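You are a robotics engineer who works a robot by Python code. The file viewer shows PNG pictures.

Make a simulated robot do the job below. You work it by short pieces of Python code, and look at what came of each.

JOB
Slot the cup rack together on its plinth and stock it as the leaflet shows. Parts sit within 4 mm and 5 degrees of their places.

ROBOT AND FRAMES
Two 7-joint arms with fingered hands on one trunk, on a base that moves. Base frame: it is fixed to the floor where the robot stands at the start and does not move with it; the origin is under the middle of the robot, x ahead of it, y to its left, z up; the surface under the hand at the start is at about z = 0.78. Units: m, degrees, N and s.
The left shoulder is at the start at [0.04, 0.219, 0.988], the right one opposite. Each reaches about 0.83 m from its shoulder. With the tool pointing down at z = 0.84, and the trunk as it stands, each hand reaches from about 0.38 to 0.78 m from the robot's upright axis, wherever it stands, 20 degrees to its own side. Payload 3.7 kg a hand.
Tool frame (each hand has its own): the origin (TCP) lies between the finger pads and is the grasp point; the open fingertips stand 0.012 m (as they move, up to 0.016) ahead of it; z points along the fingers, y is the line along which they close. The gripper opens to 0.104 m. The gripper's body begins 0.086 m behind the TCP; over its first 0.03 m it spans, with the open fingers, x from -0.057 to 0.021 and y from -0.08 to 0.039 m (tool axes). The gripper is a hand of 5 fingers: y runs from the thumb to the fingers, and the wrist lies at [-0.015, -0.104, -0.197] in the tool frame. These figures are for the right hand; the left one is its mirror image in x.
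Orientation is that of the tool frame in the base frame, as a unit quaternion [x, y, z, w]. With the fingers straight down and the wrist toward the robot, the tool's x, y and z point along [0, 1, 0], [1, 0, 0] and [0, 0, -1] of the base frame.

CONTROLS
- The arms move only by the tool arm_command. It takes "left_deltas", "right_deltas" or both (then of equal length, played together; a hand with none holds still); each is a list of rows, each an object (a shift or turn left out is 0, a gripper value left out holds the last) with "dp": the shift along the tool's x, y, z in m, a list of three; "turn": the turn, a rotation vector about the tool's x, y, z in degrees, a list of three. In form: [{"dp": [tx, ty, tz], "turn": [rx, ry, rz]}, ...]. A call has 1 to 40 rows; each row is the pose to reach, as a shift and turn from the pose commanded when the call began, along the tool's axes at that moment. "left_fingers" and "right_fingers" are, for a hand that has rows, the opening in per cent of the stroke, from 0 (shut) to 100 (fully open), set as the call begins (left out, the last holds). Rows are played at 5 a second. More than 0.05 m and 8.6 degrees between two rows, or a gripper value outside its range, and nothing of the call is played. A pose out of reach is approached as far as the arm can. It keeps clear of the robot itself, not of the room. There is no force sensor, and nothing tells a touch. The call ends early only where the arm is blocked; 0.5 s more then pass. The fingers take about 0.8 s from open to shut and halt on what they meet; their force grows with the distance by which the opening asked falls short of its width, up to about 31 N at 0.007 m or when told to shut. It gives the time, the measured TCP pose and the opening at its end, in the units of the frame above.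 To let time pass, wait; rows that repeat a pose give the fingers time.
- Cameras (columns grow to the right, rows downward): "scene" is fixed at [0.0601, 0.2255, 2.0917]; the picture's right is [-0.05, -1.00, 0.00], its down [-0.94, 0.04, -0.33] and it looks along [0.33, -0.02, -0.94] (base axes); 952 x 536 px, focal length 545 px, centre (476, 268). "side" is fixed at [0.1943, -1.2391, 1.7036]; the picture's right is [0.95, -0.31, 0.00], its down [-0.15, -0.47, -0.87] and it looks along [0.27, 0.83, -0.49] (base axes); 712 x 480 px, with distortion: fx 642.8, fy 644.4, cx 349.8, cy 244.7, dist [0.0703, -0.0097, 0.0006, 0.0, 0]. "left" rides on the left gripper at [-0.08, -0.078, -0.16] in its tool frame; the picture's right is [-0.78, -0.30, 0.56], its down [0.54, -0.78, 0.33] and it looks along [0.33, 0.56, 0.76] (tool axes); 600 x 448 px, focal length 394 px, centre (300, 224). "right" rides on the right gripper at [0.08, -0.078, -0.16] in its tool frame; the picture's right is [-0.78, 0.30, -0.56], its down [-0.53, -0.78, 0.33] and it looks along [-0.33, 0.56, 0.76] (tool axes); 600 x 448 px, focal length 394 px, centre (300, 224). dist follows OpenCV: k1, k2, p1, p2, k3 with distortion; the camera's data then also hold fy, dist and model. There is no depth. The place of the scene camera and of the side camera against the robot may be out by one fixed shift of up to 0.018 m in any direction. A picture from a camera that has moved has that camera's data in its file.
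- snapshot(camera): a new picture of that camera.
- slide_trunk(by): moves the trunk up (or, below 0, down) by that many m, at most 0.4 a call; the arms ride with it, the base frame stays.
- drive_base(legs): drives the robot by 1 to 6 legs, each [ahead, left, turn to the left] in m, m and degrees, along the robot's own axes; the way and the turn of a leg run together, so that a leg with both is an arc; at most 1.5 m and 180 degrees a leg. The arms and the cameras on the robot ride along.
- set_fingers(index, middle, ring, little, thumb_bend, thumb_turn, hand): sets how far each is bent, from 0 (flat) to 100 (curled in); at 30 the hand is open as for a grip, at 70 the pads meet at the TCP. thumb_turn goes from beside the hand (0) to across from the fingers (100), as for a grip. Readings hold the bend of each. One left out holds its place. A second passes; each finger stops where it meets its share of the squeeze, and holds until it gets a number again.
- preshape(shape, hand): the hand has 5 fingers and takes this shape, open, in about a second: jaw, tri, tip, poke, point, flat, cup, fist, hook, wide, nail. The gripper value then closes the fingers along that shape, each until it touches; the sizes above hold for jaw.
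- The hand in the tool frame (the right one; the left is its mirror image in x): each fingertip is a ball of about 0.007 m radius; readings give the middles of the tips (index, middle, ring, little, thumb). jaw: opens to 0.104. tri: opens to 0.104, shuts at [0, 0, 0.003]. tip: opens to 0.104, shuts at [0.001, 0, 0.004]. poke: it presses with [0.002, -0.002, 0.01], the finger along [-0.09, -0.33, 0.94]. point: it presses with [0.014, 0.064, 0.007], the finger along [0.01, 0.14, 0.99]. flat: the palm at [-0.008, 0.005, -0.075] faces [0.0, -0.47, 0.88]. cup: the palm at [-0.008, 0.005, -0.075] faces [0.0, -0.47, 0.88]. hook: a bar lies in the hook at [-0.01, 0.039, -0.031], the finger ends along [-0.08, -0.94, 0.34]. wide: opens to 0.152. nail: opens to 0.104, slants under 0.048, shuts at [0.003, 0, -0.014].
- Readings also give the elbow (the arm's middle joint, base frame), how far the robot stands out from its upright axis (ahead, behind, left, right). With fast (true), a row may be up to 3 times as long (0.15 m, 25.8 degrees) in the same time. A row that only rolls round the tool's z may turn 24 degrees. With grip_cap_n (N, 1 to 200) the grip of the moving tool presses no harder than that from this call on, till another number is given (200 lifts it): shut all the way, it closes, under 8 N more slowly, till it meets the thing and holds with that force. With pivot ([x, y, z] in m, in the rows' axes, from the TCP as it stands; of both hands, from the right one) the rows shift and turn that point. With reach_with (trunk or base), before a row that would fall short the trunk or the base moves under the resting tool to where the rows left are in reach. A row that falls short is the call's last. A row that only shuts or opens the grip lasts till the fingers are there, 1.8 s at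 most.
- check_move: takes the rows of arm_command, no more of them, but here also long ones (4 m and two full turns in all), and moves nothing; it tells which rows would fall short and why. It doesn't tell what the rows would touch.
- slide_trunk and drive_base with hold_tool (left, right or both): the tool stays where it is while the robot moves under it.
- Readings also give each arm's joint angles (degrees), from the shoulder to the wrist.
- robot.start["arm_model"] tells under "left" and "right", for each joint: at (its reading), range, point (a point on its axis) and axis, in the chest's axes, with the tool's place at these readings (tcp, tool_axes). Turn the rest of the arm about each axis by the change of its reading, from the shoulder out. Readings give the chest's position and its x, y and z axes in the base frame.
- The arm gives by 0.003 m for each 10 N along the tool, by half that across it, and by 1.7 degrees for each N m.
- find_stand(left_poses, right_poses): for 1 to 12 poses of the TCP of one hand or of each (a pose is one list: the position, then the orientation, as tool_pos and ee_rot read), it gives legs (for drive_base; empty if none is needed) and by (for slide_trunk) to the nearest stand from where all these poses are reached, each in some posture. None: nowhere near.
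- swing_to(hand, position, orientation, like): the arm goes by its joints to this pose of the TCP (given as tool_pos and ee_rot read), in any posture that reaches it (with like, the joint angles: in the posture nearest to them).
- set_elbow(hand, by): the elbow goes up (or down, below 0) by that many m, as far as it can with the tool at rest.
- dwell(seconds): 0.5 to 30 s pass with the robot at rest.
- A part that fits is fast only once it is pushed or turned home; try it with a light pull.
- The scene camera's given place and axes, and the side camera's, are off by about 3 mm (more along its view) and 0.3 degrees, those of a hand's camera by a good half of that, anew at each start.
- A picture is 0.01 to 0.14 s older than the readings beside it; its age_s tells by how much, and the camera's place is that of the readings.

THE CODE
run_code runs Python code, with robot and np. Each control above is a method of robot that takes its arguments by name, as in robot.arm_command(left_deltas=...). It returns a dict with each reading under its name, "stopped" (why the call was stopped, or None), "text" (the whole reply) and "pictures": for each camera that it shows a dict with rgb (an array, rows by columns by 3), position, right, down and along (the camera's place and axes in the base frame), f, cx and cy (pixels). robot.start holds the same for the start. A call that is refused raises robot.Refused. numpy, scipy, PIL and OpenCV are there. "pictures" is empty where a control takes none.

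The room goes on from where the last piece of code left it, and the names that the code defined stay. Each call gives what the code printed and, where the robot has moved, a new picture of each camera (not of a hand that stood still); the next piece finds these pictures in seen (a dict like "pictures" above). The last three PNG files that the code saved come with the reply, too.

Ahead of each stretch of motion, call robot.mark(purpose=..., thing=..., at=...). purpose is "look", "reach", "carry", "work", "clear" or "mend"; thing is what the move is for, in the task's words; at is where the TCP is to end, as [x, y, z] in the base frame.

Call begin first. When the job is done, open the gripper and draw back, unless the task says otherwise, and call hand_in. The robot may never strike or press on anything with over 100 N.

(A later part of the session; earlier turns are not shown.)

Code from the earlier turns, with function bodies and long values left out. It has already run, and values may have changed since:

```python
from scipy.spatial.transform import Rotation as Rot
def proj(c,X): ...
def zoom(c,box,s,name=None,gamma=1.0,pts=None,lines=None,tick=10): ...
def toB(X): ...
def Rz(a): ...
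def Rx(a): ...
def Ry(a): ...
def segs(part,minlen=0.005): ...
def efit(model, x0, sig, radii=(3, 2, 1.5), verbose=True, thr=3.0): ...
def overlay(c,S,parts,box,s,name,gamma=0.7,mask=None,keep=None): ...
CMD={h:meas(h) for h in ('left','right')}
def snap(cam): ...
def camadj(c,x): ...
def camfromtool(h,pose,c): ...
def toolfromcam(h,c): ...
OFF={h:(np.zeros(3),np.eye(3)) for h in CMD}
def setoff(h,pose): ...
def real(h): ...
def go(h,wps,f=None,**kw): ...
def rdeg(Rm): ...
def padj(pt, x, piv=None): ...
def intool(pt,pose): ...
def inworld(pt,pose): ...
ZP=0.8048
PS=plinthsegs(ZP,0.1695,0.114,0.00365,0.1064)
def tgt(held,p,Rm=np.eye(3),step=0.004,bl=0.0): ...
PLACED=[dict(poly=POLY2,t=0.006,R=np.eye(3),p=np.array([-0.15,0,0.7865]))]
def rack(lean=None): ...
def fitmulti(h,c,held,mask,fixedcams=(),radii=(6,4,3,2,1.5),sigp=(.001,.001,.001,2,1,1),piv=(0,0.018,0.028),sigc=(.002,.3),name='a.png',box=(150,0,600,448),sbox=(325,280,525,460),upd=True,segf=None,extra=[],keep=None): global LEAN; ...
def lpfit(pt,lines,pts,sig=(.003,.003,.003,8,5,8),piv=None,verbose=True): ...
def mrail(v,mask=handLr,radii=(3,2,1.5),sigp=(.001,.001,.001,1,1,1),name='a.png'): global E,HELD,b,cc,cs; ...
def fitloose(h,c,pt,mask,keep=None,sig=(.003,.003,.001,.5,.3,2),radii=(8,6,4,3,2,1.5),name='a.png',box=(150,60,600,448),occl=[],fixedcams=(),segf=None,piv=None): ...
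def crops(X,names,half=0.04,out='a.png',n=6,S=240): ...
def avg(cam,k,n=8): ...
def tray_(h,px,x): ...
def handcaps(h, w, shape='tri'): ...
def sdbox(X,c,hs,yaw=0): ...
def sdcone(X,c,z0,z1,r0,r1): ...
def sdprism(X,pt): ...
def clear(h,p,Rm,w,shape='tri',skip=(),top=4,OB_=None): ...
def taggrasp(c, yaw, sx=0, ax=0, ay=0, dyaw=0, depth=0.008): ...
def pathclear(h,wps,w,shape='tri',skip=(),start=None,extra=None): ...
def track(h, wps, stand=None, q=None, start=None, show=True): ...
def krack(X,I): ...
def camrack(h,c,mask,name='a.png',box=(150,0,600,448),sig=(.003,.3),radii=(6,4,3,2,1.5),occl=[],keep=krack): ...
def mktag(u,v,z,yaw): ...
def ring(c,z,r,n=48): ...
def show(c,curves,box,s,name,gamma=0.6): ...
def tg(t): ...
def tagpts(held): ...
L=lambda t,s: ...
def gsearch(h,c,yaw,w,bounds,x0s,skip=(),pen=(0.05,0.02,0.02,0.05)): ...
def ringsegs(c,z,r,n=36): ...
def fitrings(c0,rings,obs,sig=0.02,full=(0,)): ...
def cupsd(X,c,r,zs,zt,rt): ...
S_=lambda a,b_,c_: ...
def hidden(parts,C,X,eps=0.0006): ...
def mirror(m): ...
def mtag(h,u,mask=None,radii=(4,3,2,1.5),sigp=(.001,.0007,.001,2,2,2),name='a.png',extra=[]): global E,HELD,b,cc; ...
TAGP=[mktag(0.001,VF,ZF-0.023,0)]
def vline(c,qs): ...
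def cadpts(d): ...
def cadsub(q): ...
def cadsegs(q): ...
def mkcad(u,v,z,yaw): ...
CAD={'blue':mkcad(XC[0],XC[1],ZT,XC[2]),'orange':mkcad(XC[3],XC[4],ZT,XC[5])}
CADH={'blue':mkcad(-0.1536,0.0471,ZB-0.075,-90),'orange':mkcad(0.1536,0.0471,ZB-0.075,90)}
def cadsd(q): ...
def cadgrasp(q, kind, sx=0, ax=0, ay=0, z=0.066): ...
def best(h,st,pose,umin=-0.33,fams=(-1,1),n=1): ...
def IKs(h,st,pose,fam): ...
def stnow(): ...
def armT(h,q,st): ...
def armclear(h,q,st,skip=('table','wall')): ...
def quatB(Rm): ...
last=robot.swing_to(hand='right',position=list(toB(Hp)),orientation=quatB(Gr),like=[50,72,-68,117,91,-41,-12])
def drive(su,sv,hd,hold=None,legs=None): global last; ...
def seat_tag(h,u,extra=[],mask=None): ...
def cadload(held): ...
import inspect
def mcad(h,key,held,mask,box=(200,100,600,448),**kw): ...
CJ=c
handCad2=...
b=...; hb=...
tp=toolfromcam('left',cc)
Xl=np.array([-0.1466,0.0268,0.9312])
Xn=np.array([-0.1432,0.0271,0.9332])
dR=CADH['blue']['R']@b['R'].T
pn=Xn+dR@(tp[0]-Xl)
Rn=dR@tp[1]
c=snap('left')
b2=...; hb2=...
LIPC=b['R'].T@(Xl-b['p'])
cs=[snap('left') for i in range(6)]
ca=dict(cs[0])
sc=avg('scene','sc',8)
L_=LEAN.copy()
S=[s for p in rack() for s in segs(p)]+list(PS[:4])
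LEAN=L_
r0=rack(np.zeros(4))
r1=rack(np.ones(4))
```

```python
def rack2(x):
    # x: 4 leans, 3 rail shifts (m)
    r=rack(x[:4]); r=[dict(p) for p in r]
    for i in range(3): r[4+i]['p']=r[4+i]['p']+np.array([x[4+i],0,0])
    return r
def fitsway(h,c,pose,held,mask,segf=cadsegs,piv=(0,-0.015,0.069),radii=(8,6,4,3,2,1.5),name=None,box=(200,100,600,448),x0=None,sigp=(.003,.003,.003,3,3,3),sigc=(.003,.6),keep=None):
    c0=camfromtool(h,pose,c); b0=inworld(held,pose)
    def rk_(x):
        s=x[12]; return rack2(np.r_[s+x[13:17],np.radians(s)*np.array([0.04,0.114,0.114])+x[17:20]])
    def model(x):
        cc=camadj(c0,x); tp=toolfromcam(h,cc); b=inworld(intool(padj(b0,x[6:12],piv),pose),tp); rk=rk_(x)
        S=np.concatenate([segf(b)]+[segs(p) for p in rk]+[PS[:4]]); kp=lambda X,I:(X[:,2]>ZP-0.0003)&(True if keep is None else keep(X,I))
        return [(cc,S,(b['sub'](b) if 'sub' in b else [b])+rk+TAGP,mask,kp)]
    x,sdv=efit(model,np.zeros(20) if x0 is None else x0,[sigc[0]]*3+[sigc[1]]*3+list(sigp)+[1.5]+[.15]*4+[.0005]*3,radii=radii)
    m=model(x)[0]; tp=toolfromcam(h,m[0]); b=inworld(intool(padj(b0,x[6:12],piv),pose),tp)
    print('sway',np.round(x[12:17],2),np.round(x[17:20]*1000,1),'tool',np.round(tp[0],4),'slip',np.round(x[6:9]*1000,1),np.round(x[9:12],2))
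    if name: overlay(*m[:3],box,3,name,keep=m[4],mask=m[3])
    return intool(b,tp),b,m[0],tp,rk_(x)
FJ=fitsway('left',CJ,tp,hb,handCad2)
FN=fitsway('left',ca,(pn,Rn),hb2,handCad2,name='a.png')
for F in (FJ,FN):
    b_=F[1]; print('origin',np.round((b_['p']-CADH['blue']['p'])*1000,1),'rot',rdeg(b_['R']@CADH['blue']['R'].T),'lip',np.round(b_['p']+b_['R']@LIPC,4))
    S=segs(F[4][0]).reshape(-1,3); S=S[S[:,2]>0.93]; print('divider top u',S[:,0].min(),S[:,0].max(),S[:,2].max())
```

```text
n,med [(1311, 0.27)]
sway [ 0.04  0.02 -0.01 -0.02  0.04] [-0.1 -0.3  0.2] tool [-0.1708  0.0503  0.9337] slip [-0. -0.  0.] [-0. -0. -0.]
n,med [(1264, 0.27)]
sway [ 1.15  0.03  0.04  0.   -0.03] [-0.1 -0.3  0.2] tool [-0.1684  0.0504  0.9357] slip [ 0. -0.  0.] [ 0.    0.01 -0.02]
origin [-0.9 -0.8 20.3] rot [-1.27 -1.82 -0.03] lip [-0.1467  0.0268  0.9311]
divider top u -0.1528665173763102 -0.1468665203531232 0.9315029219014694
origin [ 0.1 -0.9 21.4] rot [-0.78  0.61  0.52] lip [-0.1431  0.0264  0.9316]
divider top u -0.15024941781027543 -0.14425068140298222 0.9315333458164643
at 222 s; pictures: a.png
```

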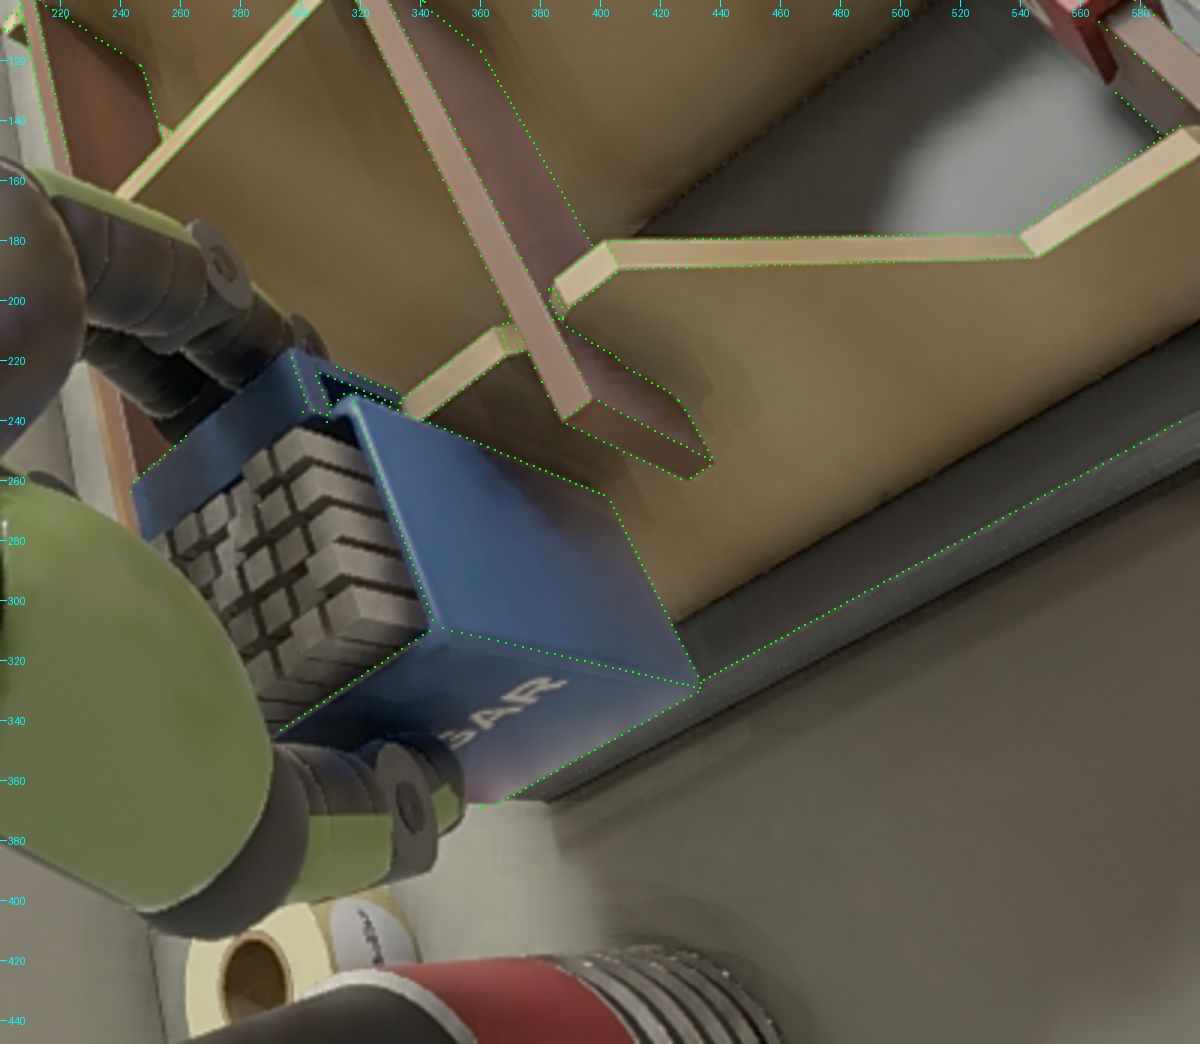

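```python
LEAN=np.zeros(4)
OFF['left']=(FN[3][0]-CMD['left'][0],FN[3][1]@CMD['left'][1].T)
p_,R_=real('left'); Xl=FN[1]['p']+FN[1]['R']@LIPC
dR=Rx(0.6)@Ry(0.8)@Rz(-0.3)
print(rdeg(dR@FN[1]['R']@CADH['blue']['R'].T))
p1=Xl+dR@(p_-Xl); R1=dR@R_
robot.mark(purpose='carry',thing='blue sugar caddy',at=list(map(float,toB(p1+[0,0,-0.02]))))
go('left',[(p1+[0,0,-0.001],R1,0.003,0),(p1+[-0.0003,0,-0.008],R1,0.003,0)])
c=snap('left')
F3=fitsway('left',c,real('left'),FN[0],handCad2,name='a.png',x0=np.r_[np.zeros(12),0.8,np.zeros(7)])
b_=F3[1]; print('origin',np.round((b_['p']-CADH['blue']['p'])*1000,1),'rot',rdeg(b_['R']@CADH['blue']['R'].T),'lip',np.round(b_['p']+b_['R']@LIPC,4))
print(last['left_fingertips'])
zoom(c,(285,205,365,265),14,'b.png',0.45,tick=5)
```

```text
[-0.18  1.41  0.23]
rows 3
t 222.7 stopped None
left p [-0.1675  0.0504  0.9327] err mm [-0.3  0.1  5.4] deg [ 0.28 -0.26 -0.09] w 0.0449 bend [55.0, 54.0, 100.0, 100.0, 53.0, 100.0] q [ 54.  58. -48.  64. 109. -84. -96.] elb [-0.25 -0.26  1.13]
n,med [(1272, 0.26)]
sway [ 1.28  0.02  0.04  0.02 -0.05] [-0.1 -0.3  0.2] tool [-0.1681  0.0505  0.9344] slip [-0.1  0.6  0.7] [-1.32 -0.67 -0.44]
origin [ 0.6 -1.  20.8] rot [-1.17  0.44  0.01] lip [-0.143   0.0266  0.9312]
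[[-0.0081, 0.0264, 0.0037], [0.0096, 0.0283, 0.003], [0.0246, -0.0047, -0.0658], [0.0372, -0.007, -0.0712], [-0.0002, -0.033, 0.0029]]
at 223 s; pictures: scene, side, a.png, b.png
```

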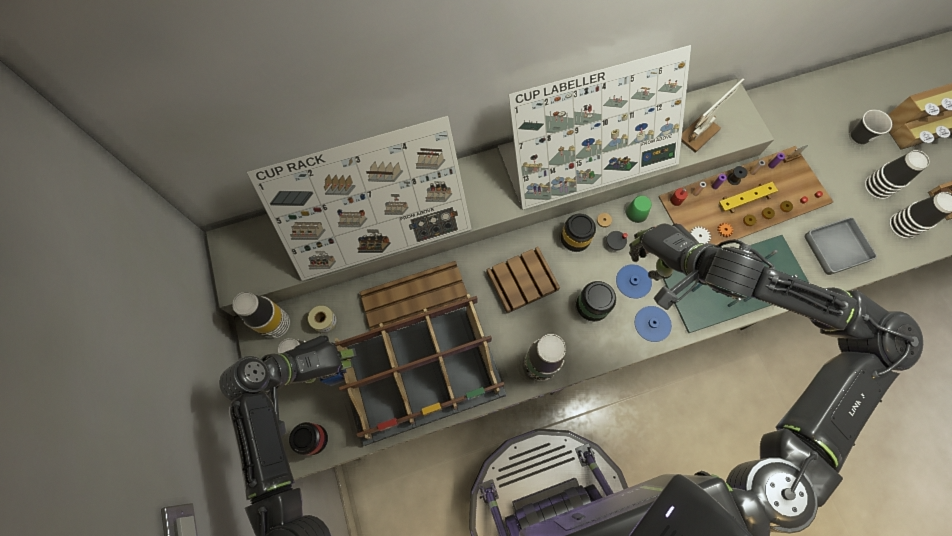

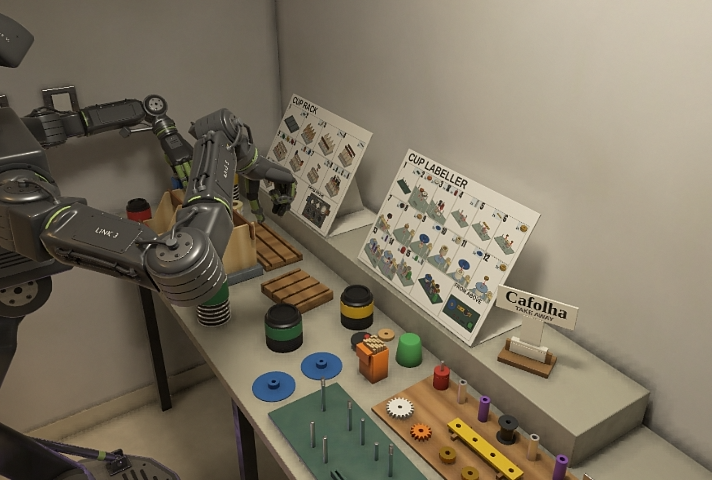

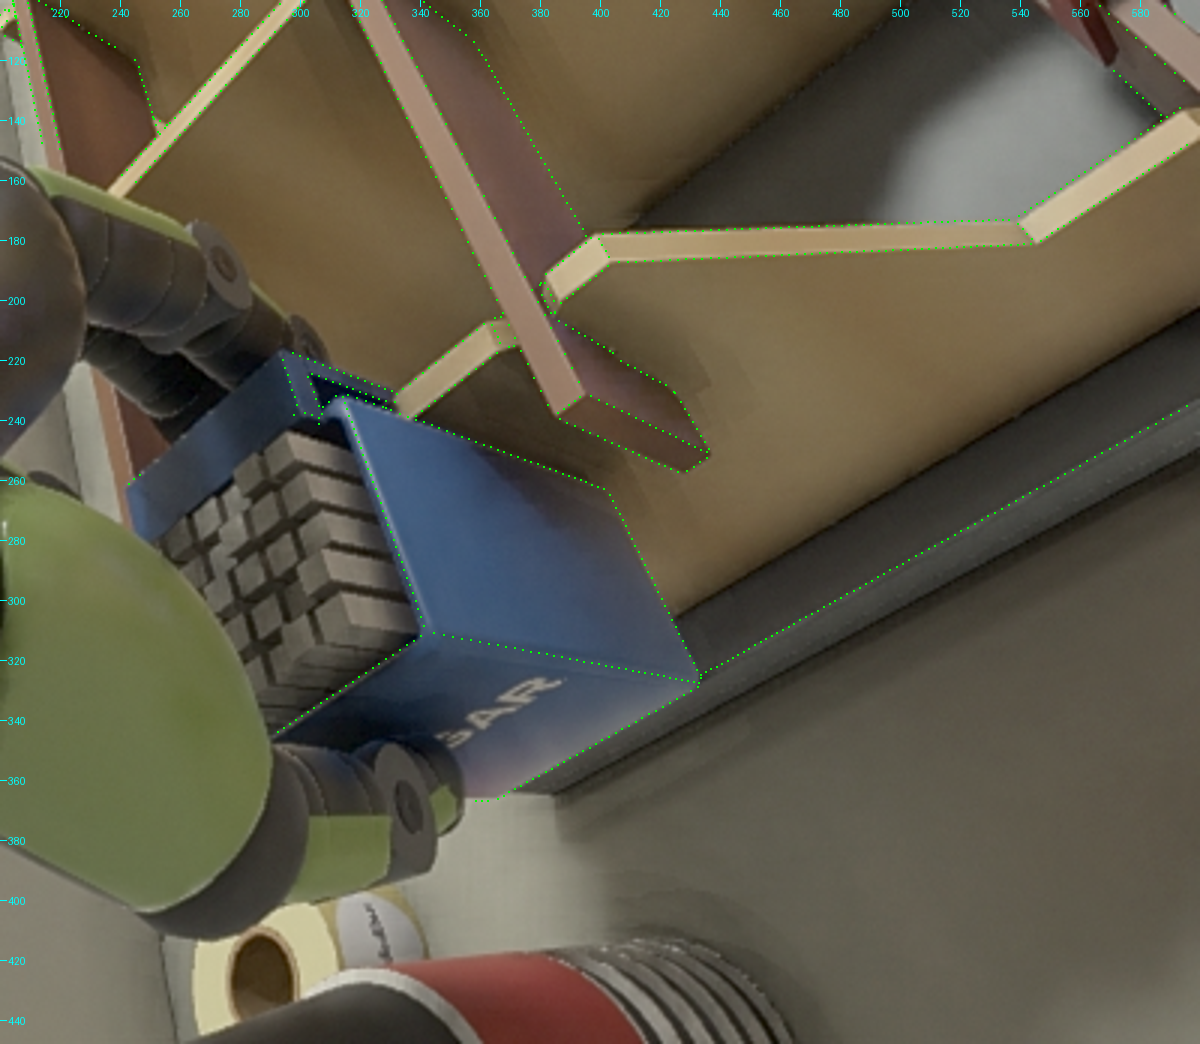

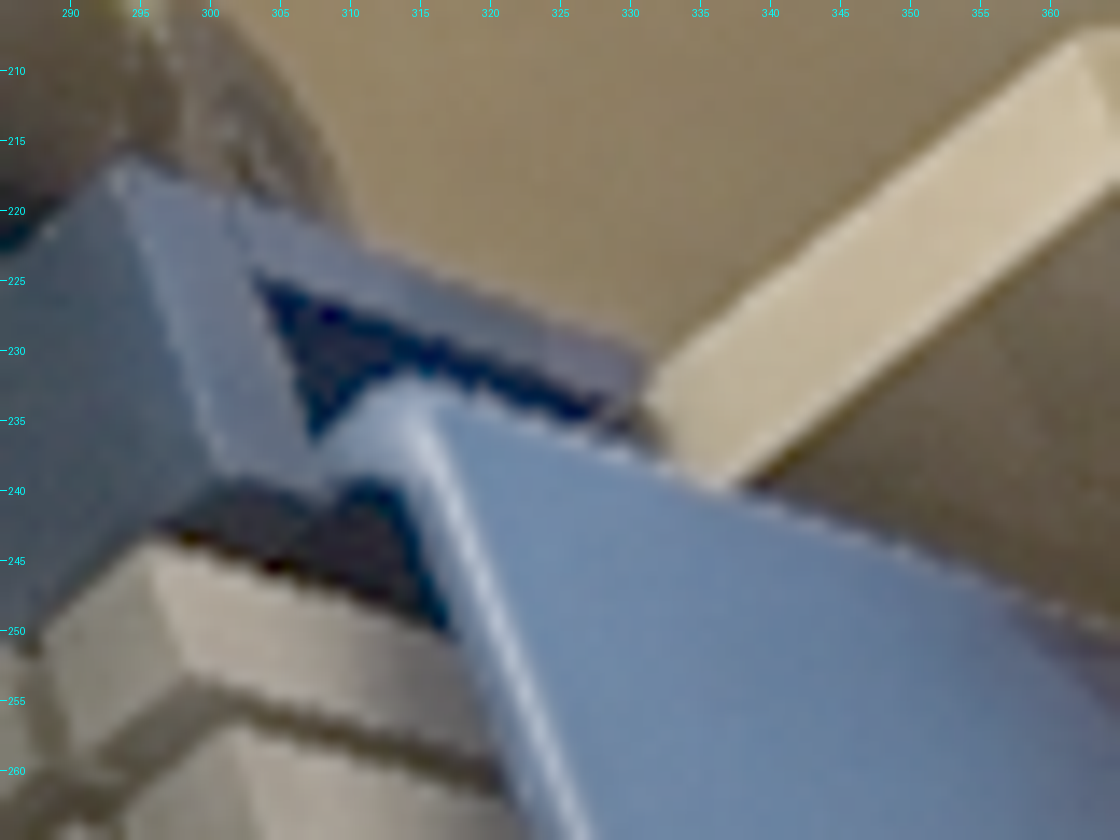

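```python
cs=[snap('right') for i in range(8)]
cr=dict(cs[0]); cr['rgb']=np.mean([k['rgb'] for k in cs],0).astype(np.uint8)
crr=camfromtool('right',real('right'),cr)
q=CAD['orange']; px=proj(crr,toB(q['p']+[0,0.02,0.045])); print(px)
px=np.array(px).ravel()
box=(int(px[0]-45),int(px[1]-45),int(px[0]+45),int(px[1]+45))
zoom(cr,box,12,'a.png',0.7,tick=10)
sd=avg('side','sd',10)
zoom(sd,(345,325,405,390),16,'b.png',0.7,tick=10)
zoom(cr,(0,0,600,448),2,'c.png',0.7,tick=50)
```

```text
[311.4692 352.559 ]
at 223 s; pictures: a.png, b.png, c.png
```

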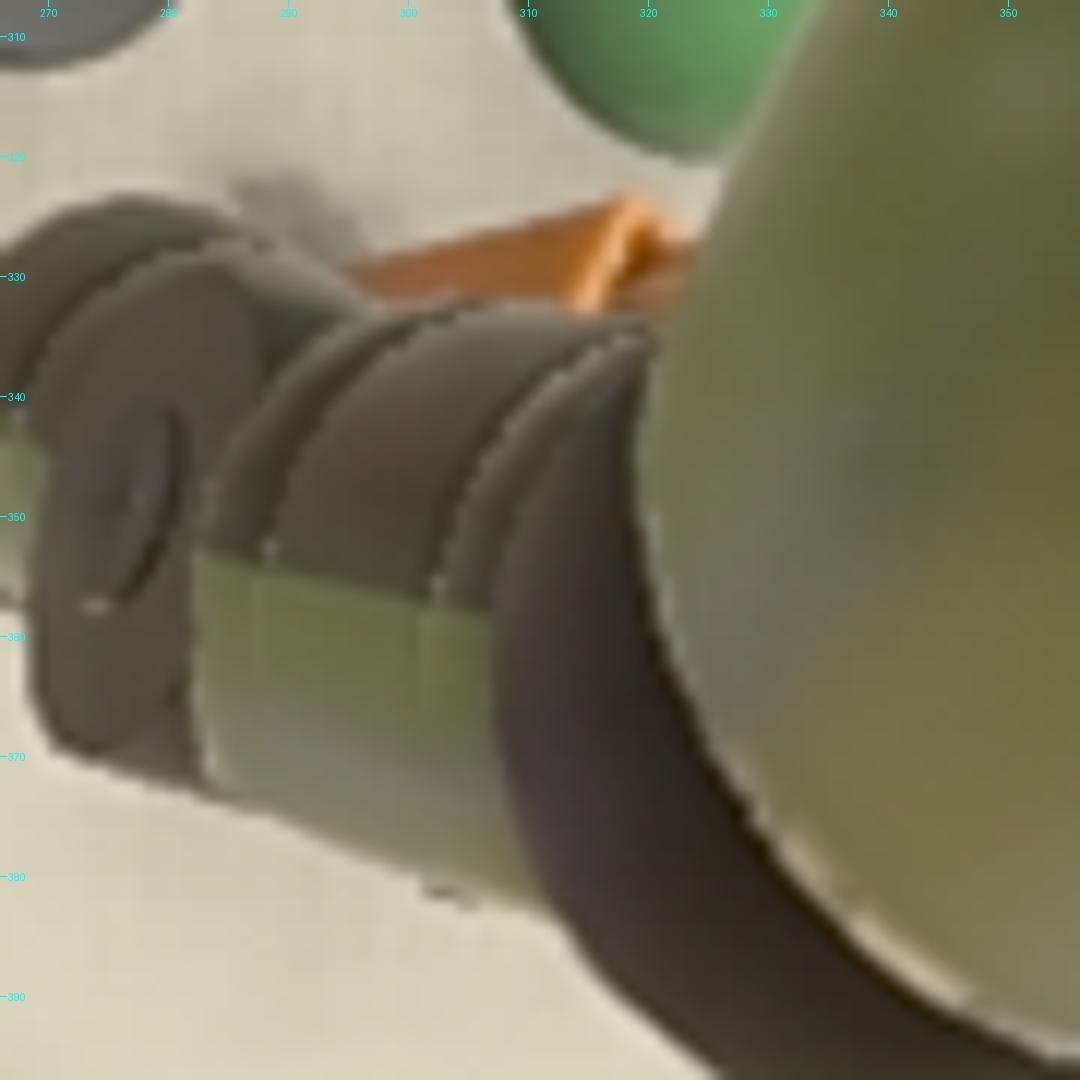

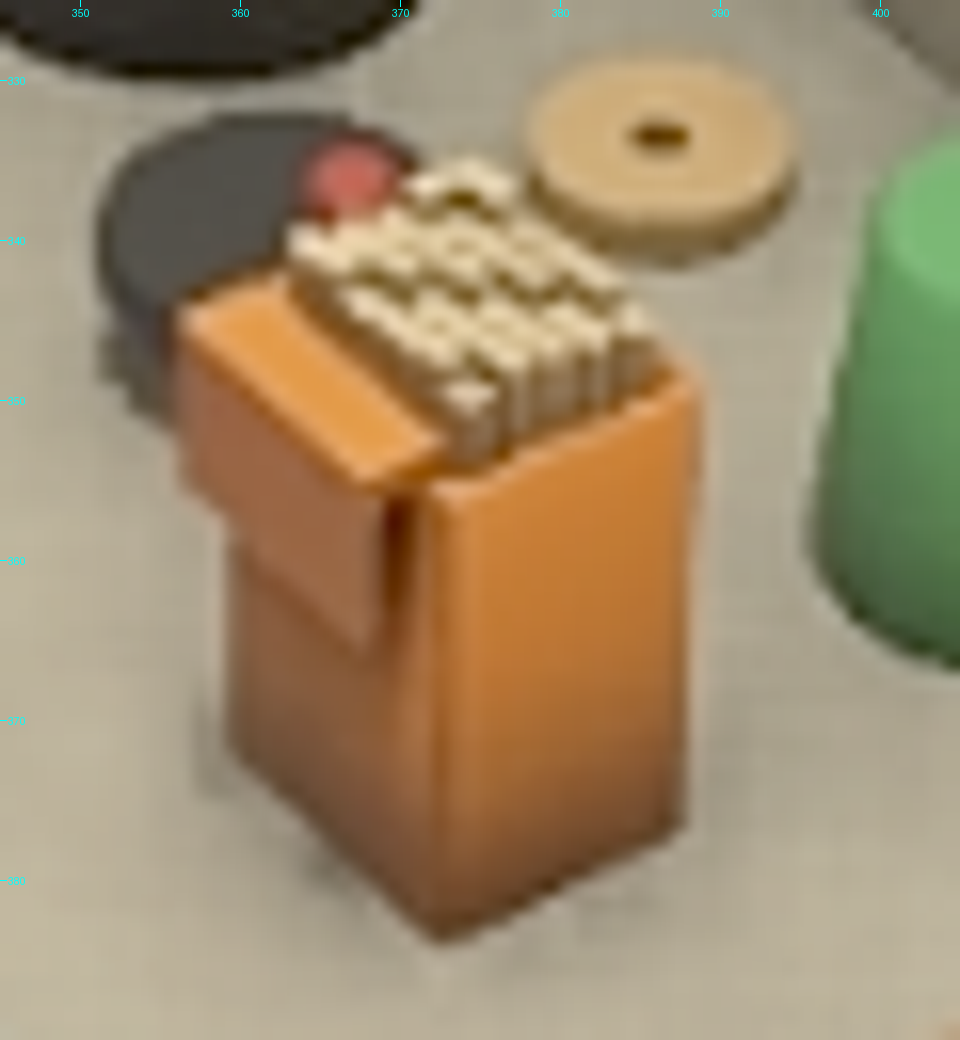

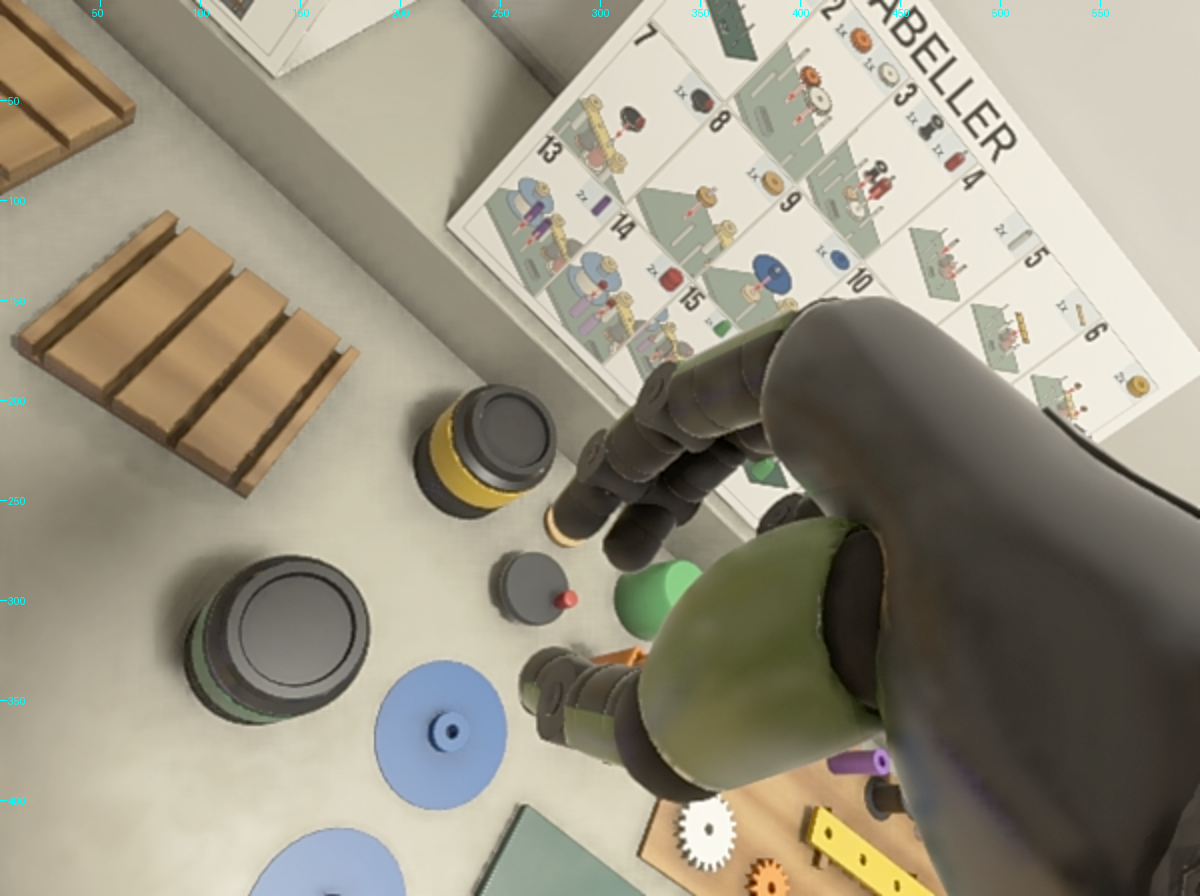

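```python
def liptgt(held,X,Rm,step=0.003): return tgt(held,np.array(X)-Rm@LIPC,Rm,step)
robot.mark(purpose='mend',thing='blue sugar caddy',at=list(map(float,toB(FN[3][0]+[0,0,0.004]))))
Rt=Ry(2.2)@CADH['blue']['R']
p_,R_=real('left')
go('left',[(p_+[0,0,0.009],R_,0.005,0),liptgt(FN[0],(-0.1435,0.0264,0.9358),Rt)])
def msw(h,key,held,mask,s0=0.8,upd=True,zb=(285,205,365,265)):
    cs=[snap(h) for i in range(4)]; c=dict(cs[0]); c['rgb']=np.mean([k['rgb'] for k in cs],0).astype(np.uint8)
    F=fitsway(h,c,real(h),held,mask,name='a.png',x0=np.r_[np.zeros(12),s0,np.zeros(7)])
    b_=F[1]; S=segs(F[4][0 if key=='blue' else 3]).reshape(-1,3); S=S[S[:,2]>0.93]
    print('origin',np.round((b_['p']-CADH[key]['p'])*1000,1),'rot',rdeg(b_['R']@CADH[key]['R'].T),'lip',np.round(b_['p']+b_['R']@LIPC,4),'back at lip',np.round(b_['p']+b_['R']@[0,0,0.054],4),'divider',np.round([S[:,0].min(),S[:,0].max()],4))
    print(last[h+'_fingertips']); zoom(c,zb,14,'b.png',0.45,tick=5)
    if upd: setoff(h,F[3])
    return F
F4=msw('left','blue',FN[0],handCad2)
```

```text
rows 4
t 224.3 stopped None
left p [-0.1671  0.0492  0.9404] err mm [ 0.1 -1.2  0.5] deg [-0.27 -0.4  -0.05] w 0.0451 bend [54.0, 54.0, 100.0, 100.0, 53.0, 100.0] q [ 54.  59. -47.  66. 108. -84. -95.] elb [-0.26 -0.26  1.13]
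n,med [(1294, 0.26)]
sway [ 1.39  0.03  0.06  0.   -0.04] [-0.1 -0.3  0.1] tool [-0.1679  0.0502  0.9423] slip [0.1 0.4 0.1] [-1.53 -0.91  0.61]
origin [ 0.5 -1.7 28. ] rot [-1.51  0.95  0.89] lip [-0.1423  0.0263  0.9384] back at lip [-0.1522  0.0468  0.9382] divider [-0.1497 -0.1437]
[[-0.0081, 0.0264, 0.0037], [0.0096, 0.0283, 0.003], [0.0246, -0.0047, -0.0658], [0.0372, -0.007, -0.0712], [-0.001, -0.0331, 0.0038]]
off left [-0.7 -0.2  2.5] [-0.25 -0.23  0.18]
at 224 s; pictures: scene, left, side, a.png, b.png
```

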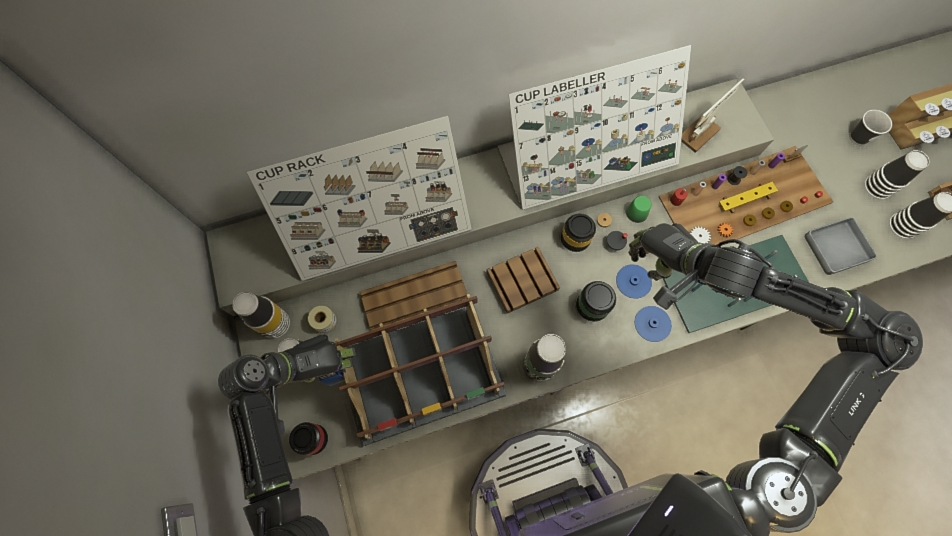

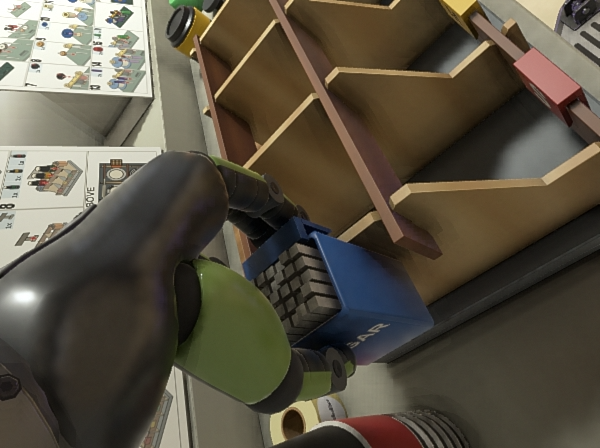

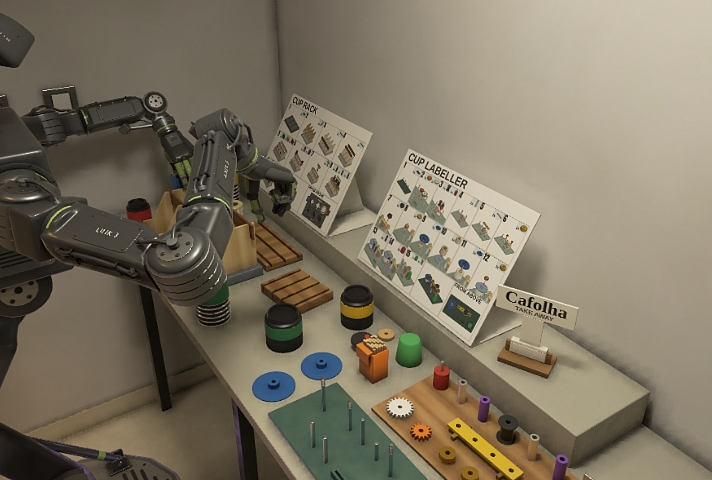

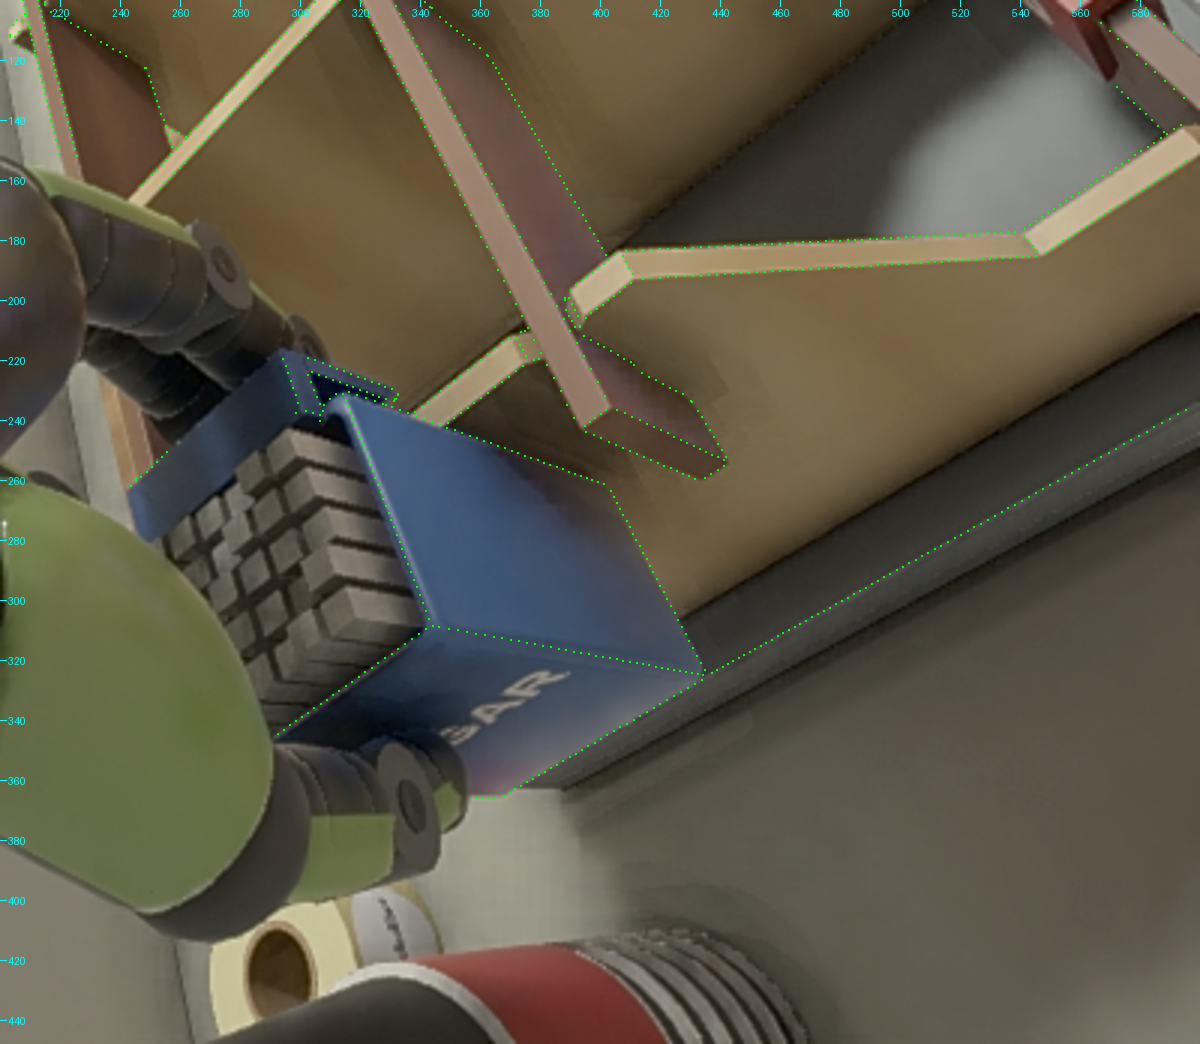

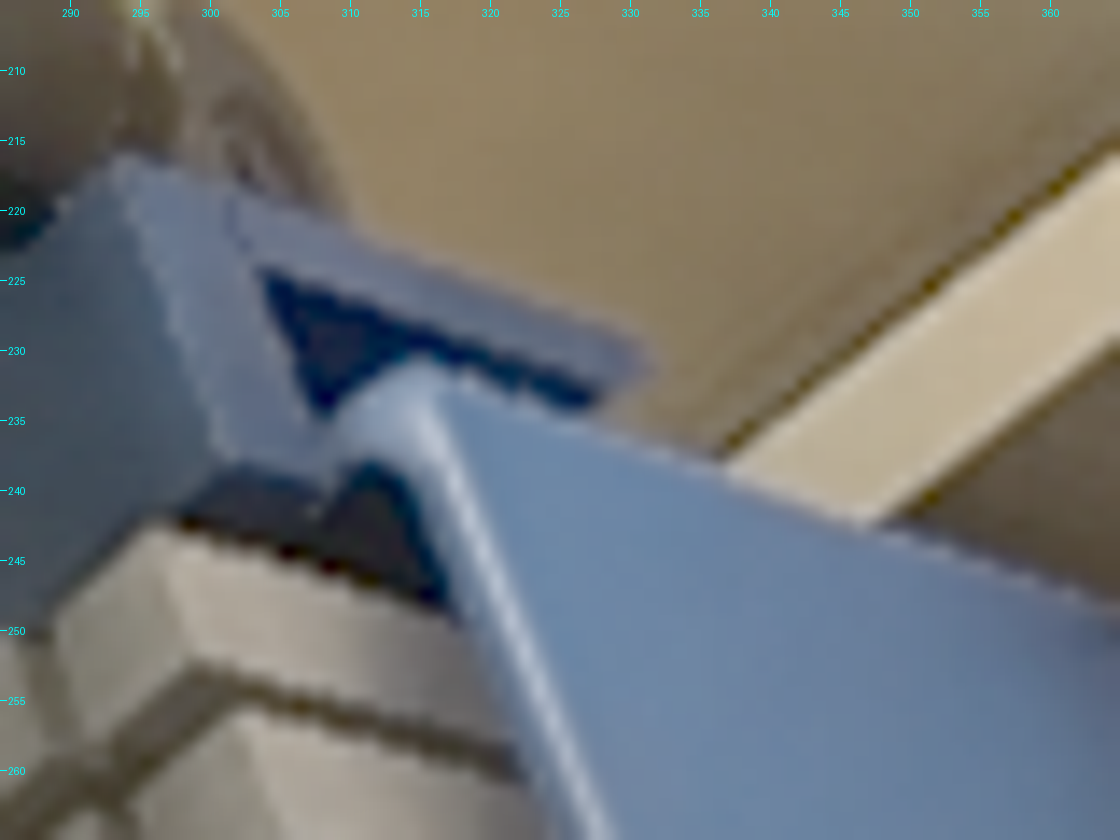

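```python
Rt=Ry(2.8)@CADH['blue']['R']
go('left',[liptgt(F4[0],(-0.1431,0.0264,0.9372),Rt)])
F5=msw('left','blue',F4[0],handCad2)
```

```text
rows 2
t 224.9 stopped None
left p [-0.1657  0.0501  0.9401] err mm [ 1.8 -0.6  0. ] deg [-0.07 -0.2  -0.07] w 0.0447 bend [54.0, 54.0, 100.0, 100.0, 53.0, 100.0] q [ 54.  60. -48.  68. 107. -83. -95.] elb [-0.26 -0.27  1.13]
n,med [(1279, 0.26)]
sway [ 1.1   0.04  0.07  0.01 -0.08] [-0.  -0.3  0.2] tool [-0.1666  0.0503  0.9418] slip [ 0.3  0.5 -0.3] [-0.94 -0.3  -0.39]
origin [ 0.5 -1.  26.6] rot [-0.86  2.62 -0.42] lip [-0.1412  0.0262  0.9365] back at lip [-0.1507  0.0469  0.9368] divider [-0.1503 -0.1443]
[[-0.0087, 0.0271, 0.004], [0.0096, 0.0283, 0.003], [0.0246, -0.0047, -0.0658], [0.0372, -0.007, -0.0712], [-0.001, -0.0331, 0.0038]]
off left [ 0.9 -0.4  1.7] [-0.18 -0.11  0.17]
at 225 s; pictures: scene, side, a.png, b.png
```

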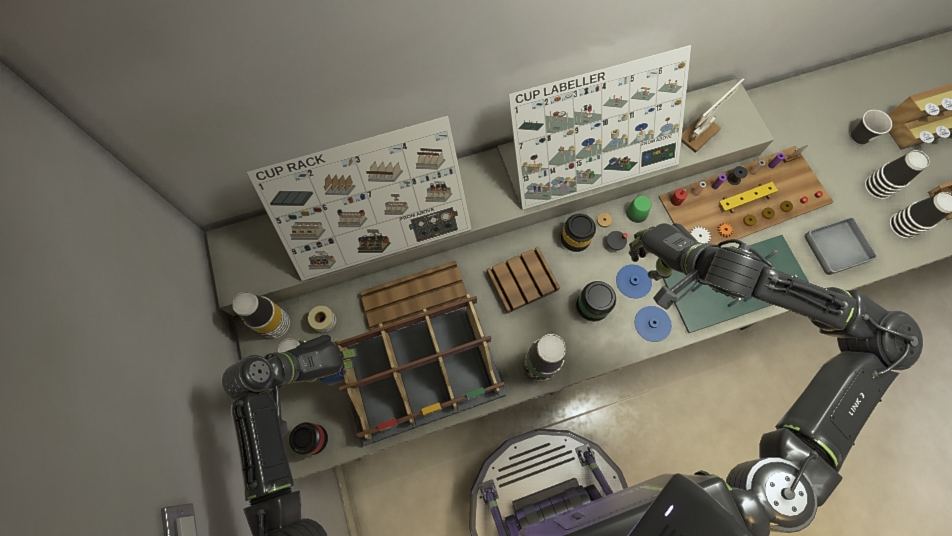

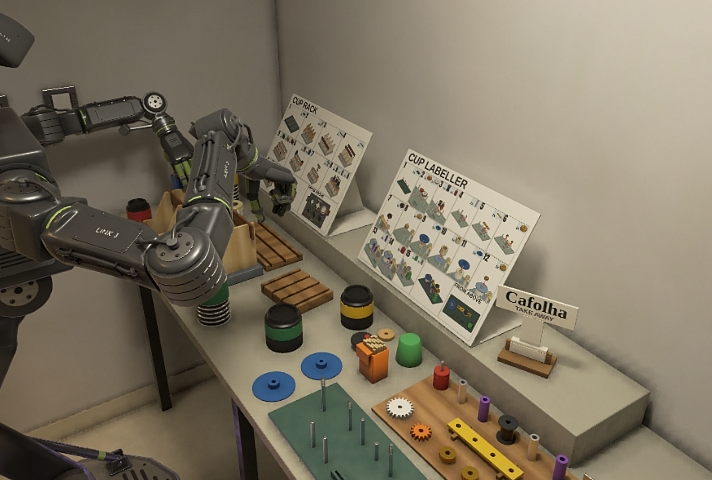

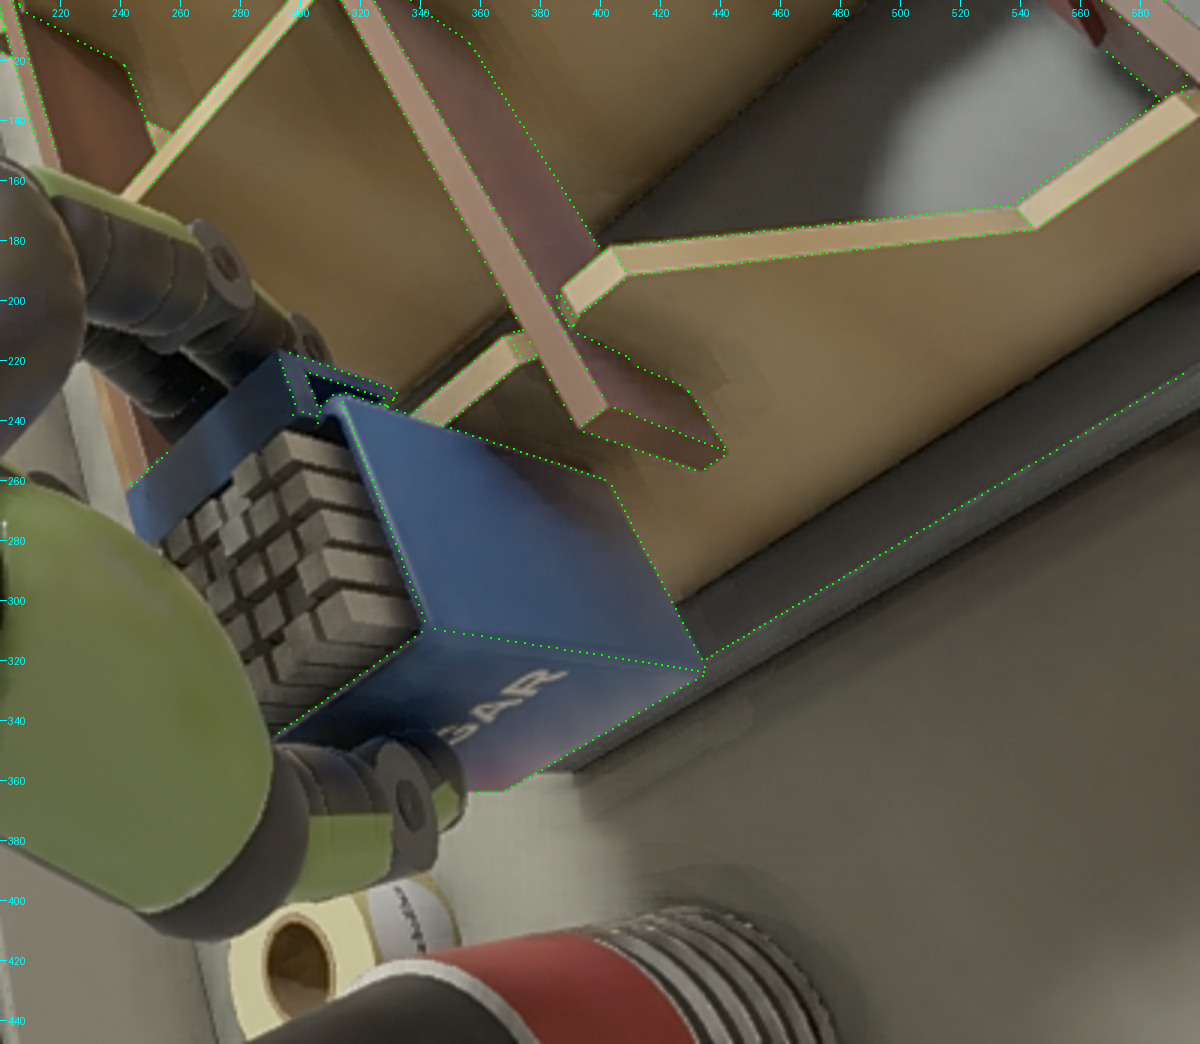

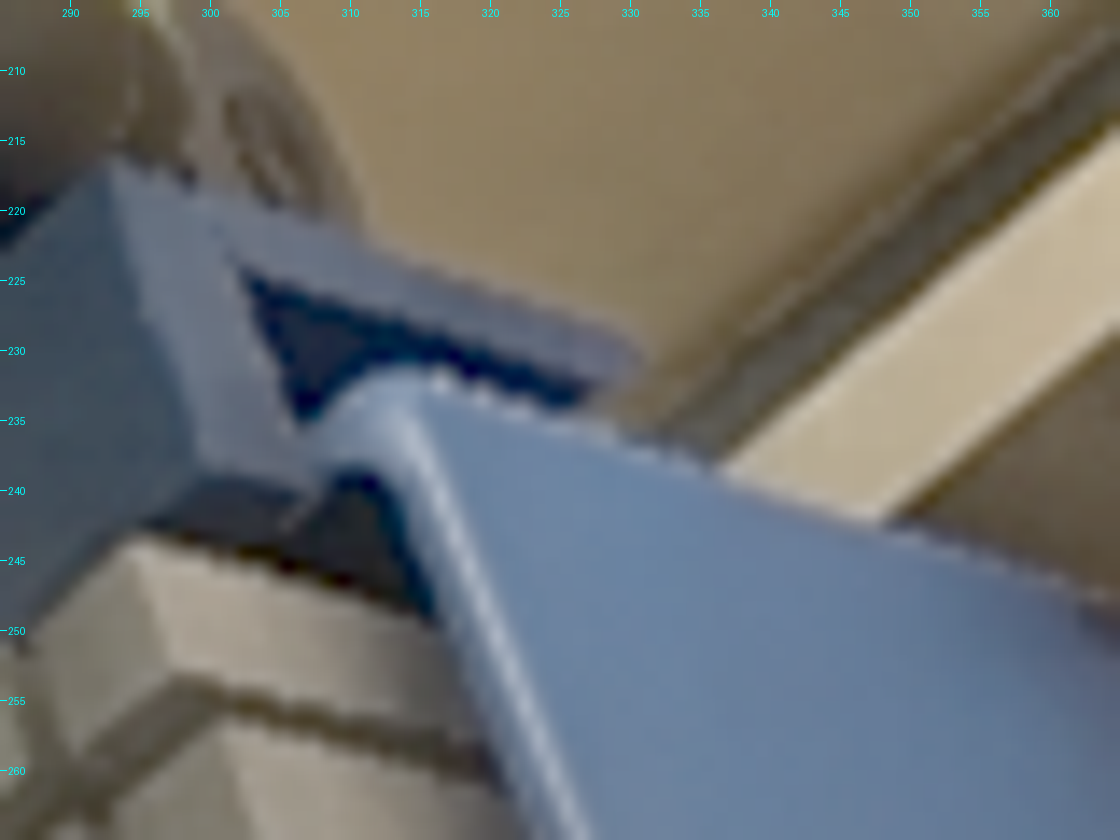

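```python
robot.mark(purpose='carry',thing='blue sugar caddy',at=list(map(float,toB(F5[3][0]+[0,0,-0.026]))))
Rt=Ry(2.9)@CADH['blue']['R']
go('left',[liptgt(F5[0],(-0.1406,0.0264,0.9305),Rt),liptgt(F5[0],(-0.1409,0.0264,0.9255),Rt)])
F6=msw('left','blue',F5[0],handCad2)
```

```text
rows 4
t 226.1 stopped None
left p [-0.1662  0.0505  0.9304] err mm [ 1.  -0.2  0.8] deg [-0.07 -0.08 -0.07] w 0.0447 bend [54.0, 54.0, 100.0, 100.0, 53.0, 100.0] q [ 52.  60. -47.  69. 107. -80. -95.] elb [-0.26 -0.27  1.13]
n,med [(1238, 0.26)]
sway [ 0.71  0.06  0.04  0.02 -0.1 ] [-0.  -0.3  0.2] tool [-0.167   0.0502  0.931 ] slip [-0.1 -0.1  0.3] [-0.09 -0.12 -0.03]
origin [-0.4 -0.2 16.1] rot [-0.    2.93 -0.04] lip [-0.1417  0.0262  0.9256] back at lip [-0.1512  0.0469  0.9262] divider [-0.1512 -0.1452]
[[-0.0087, 0.0271, 0.004], [0.0096, 0.0283, 0.003], [0.0246, -0.0047, -0.0658], [0.0372, -0.007, -0.0712], [-0.001, -0.0331, 0.0038]]
off left [ 0.3 -0.5  1.5] [-0.1   0.03  0.17]
at 226 s; pictures: scene, left, side, a.png, b.png
```

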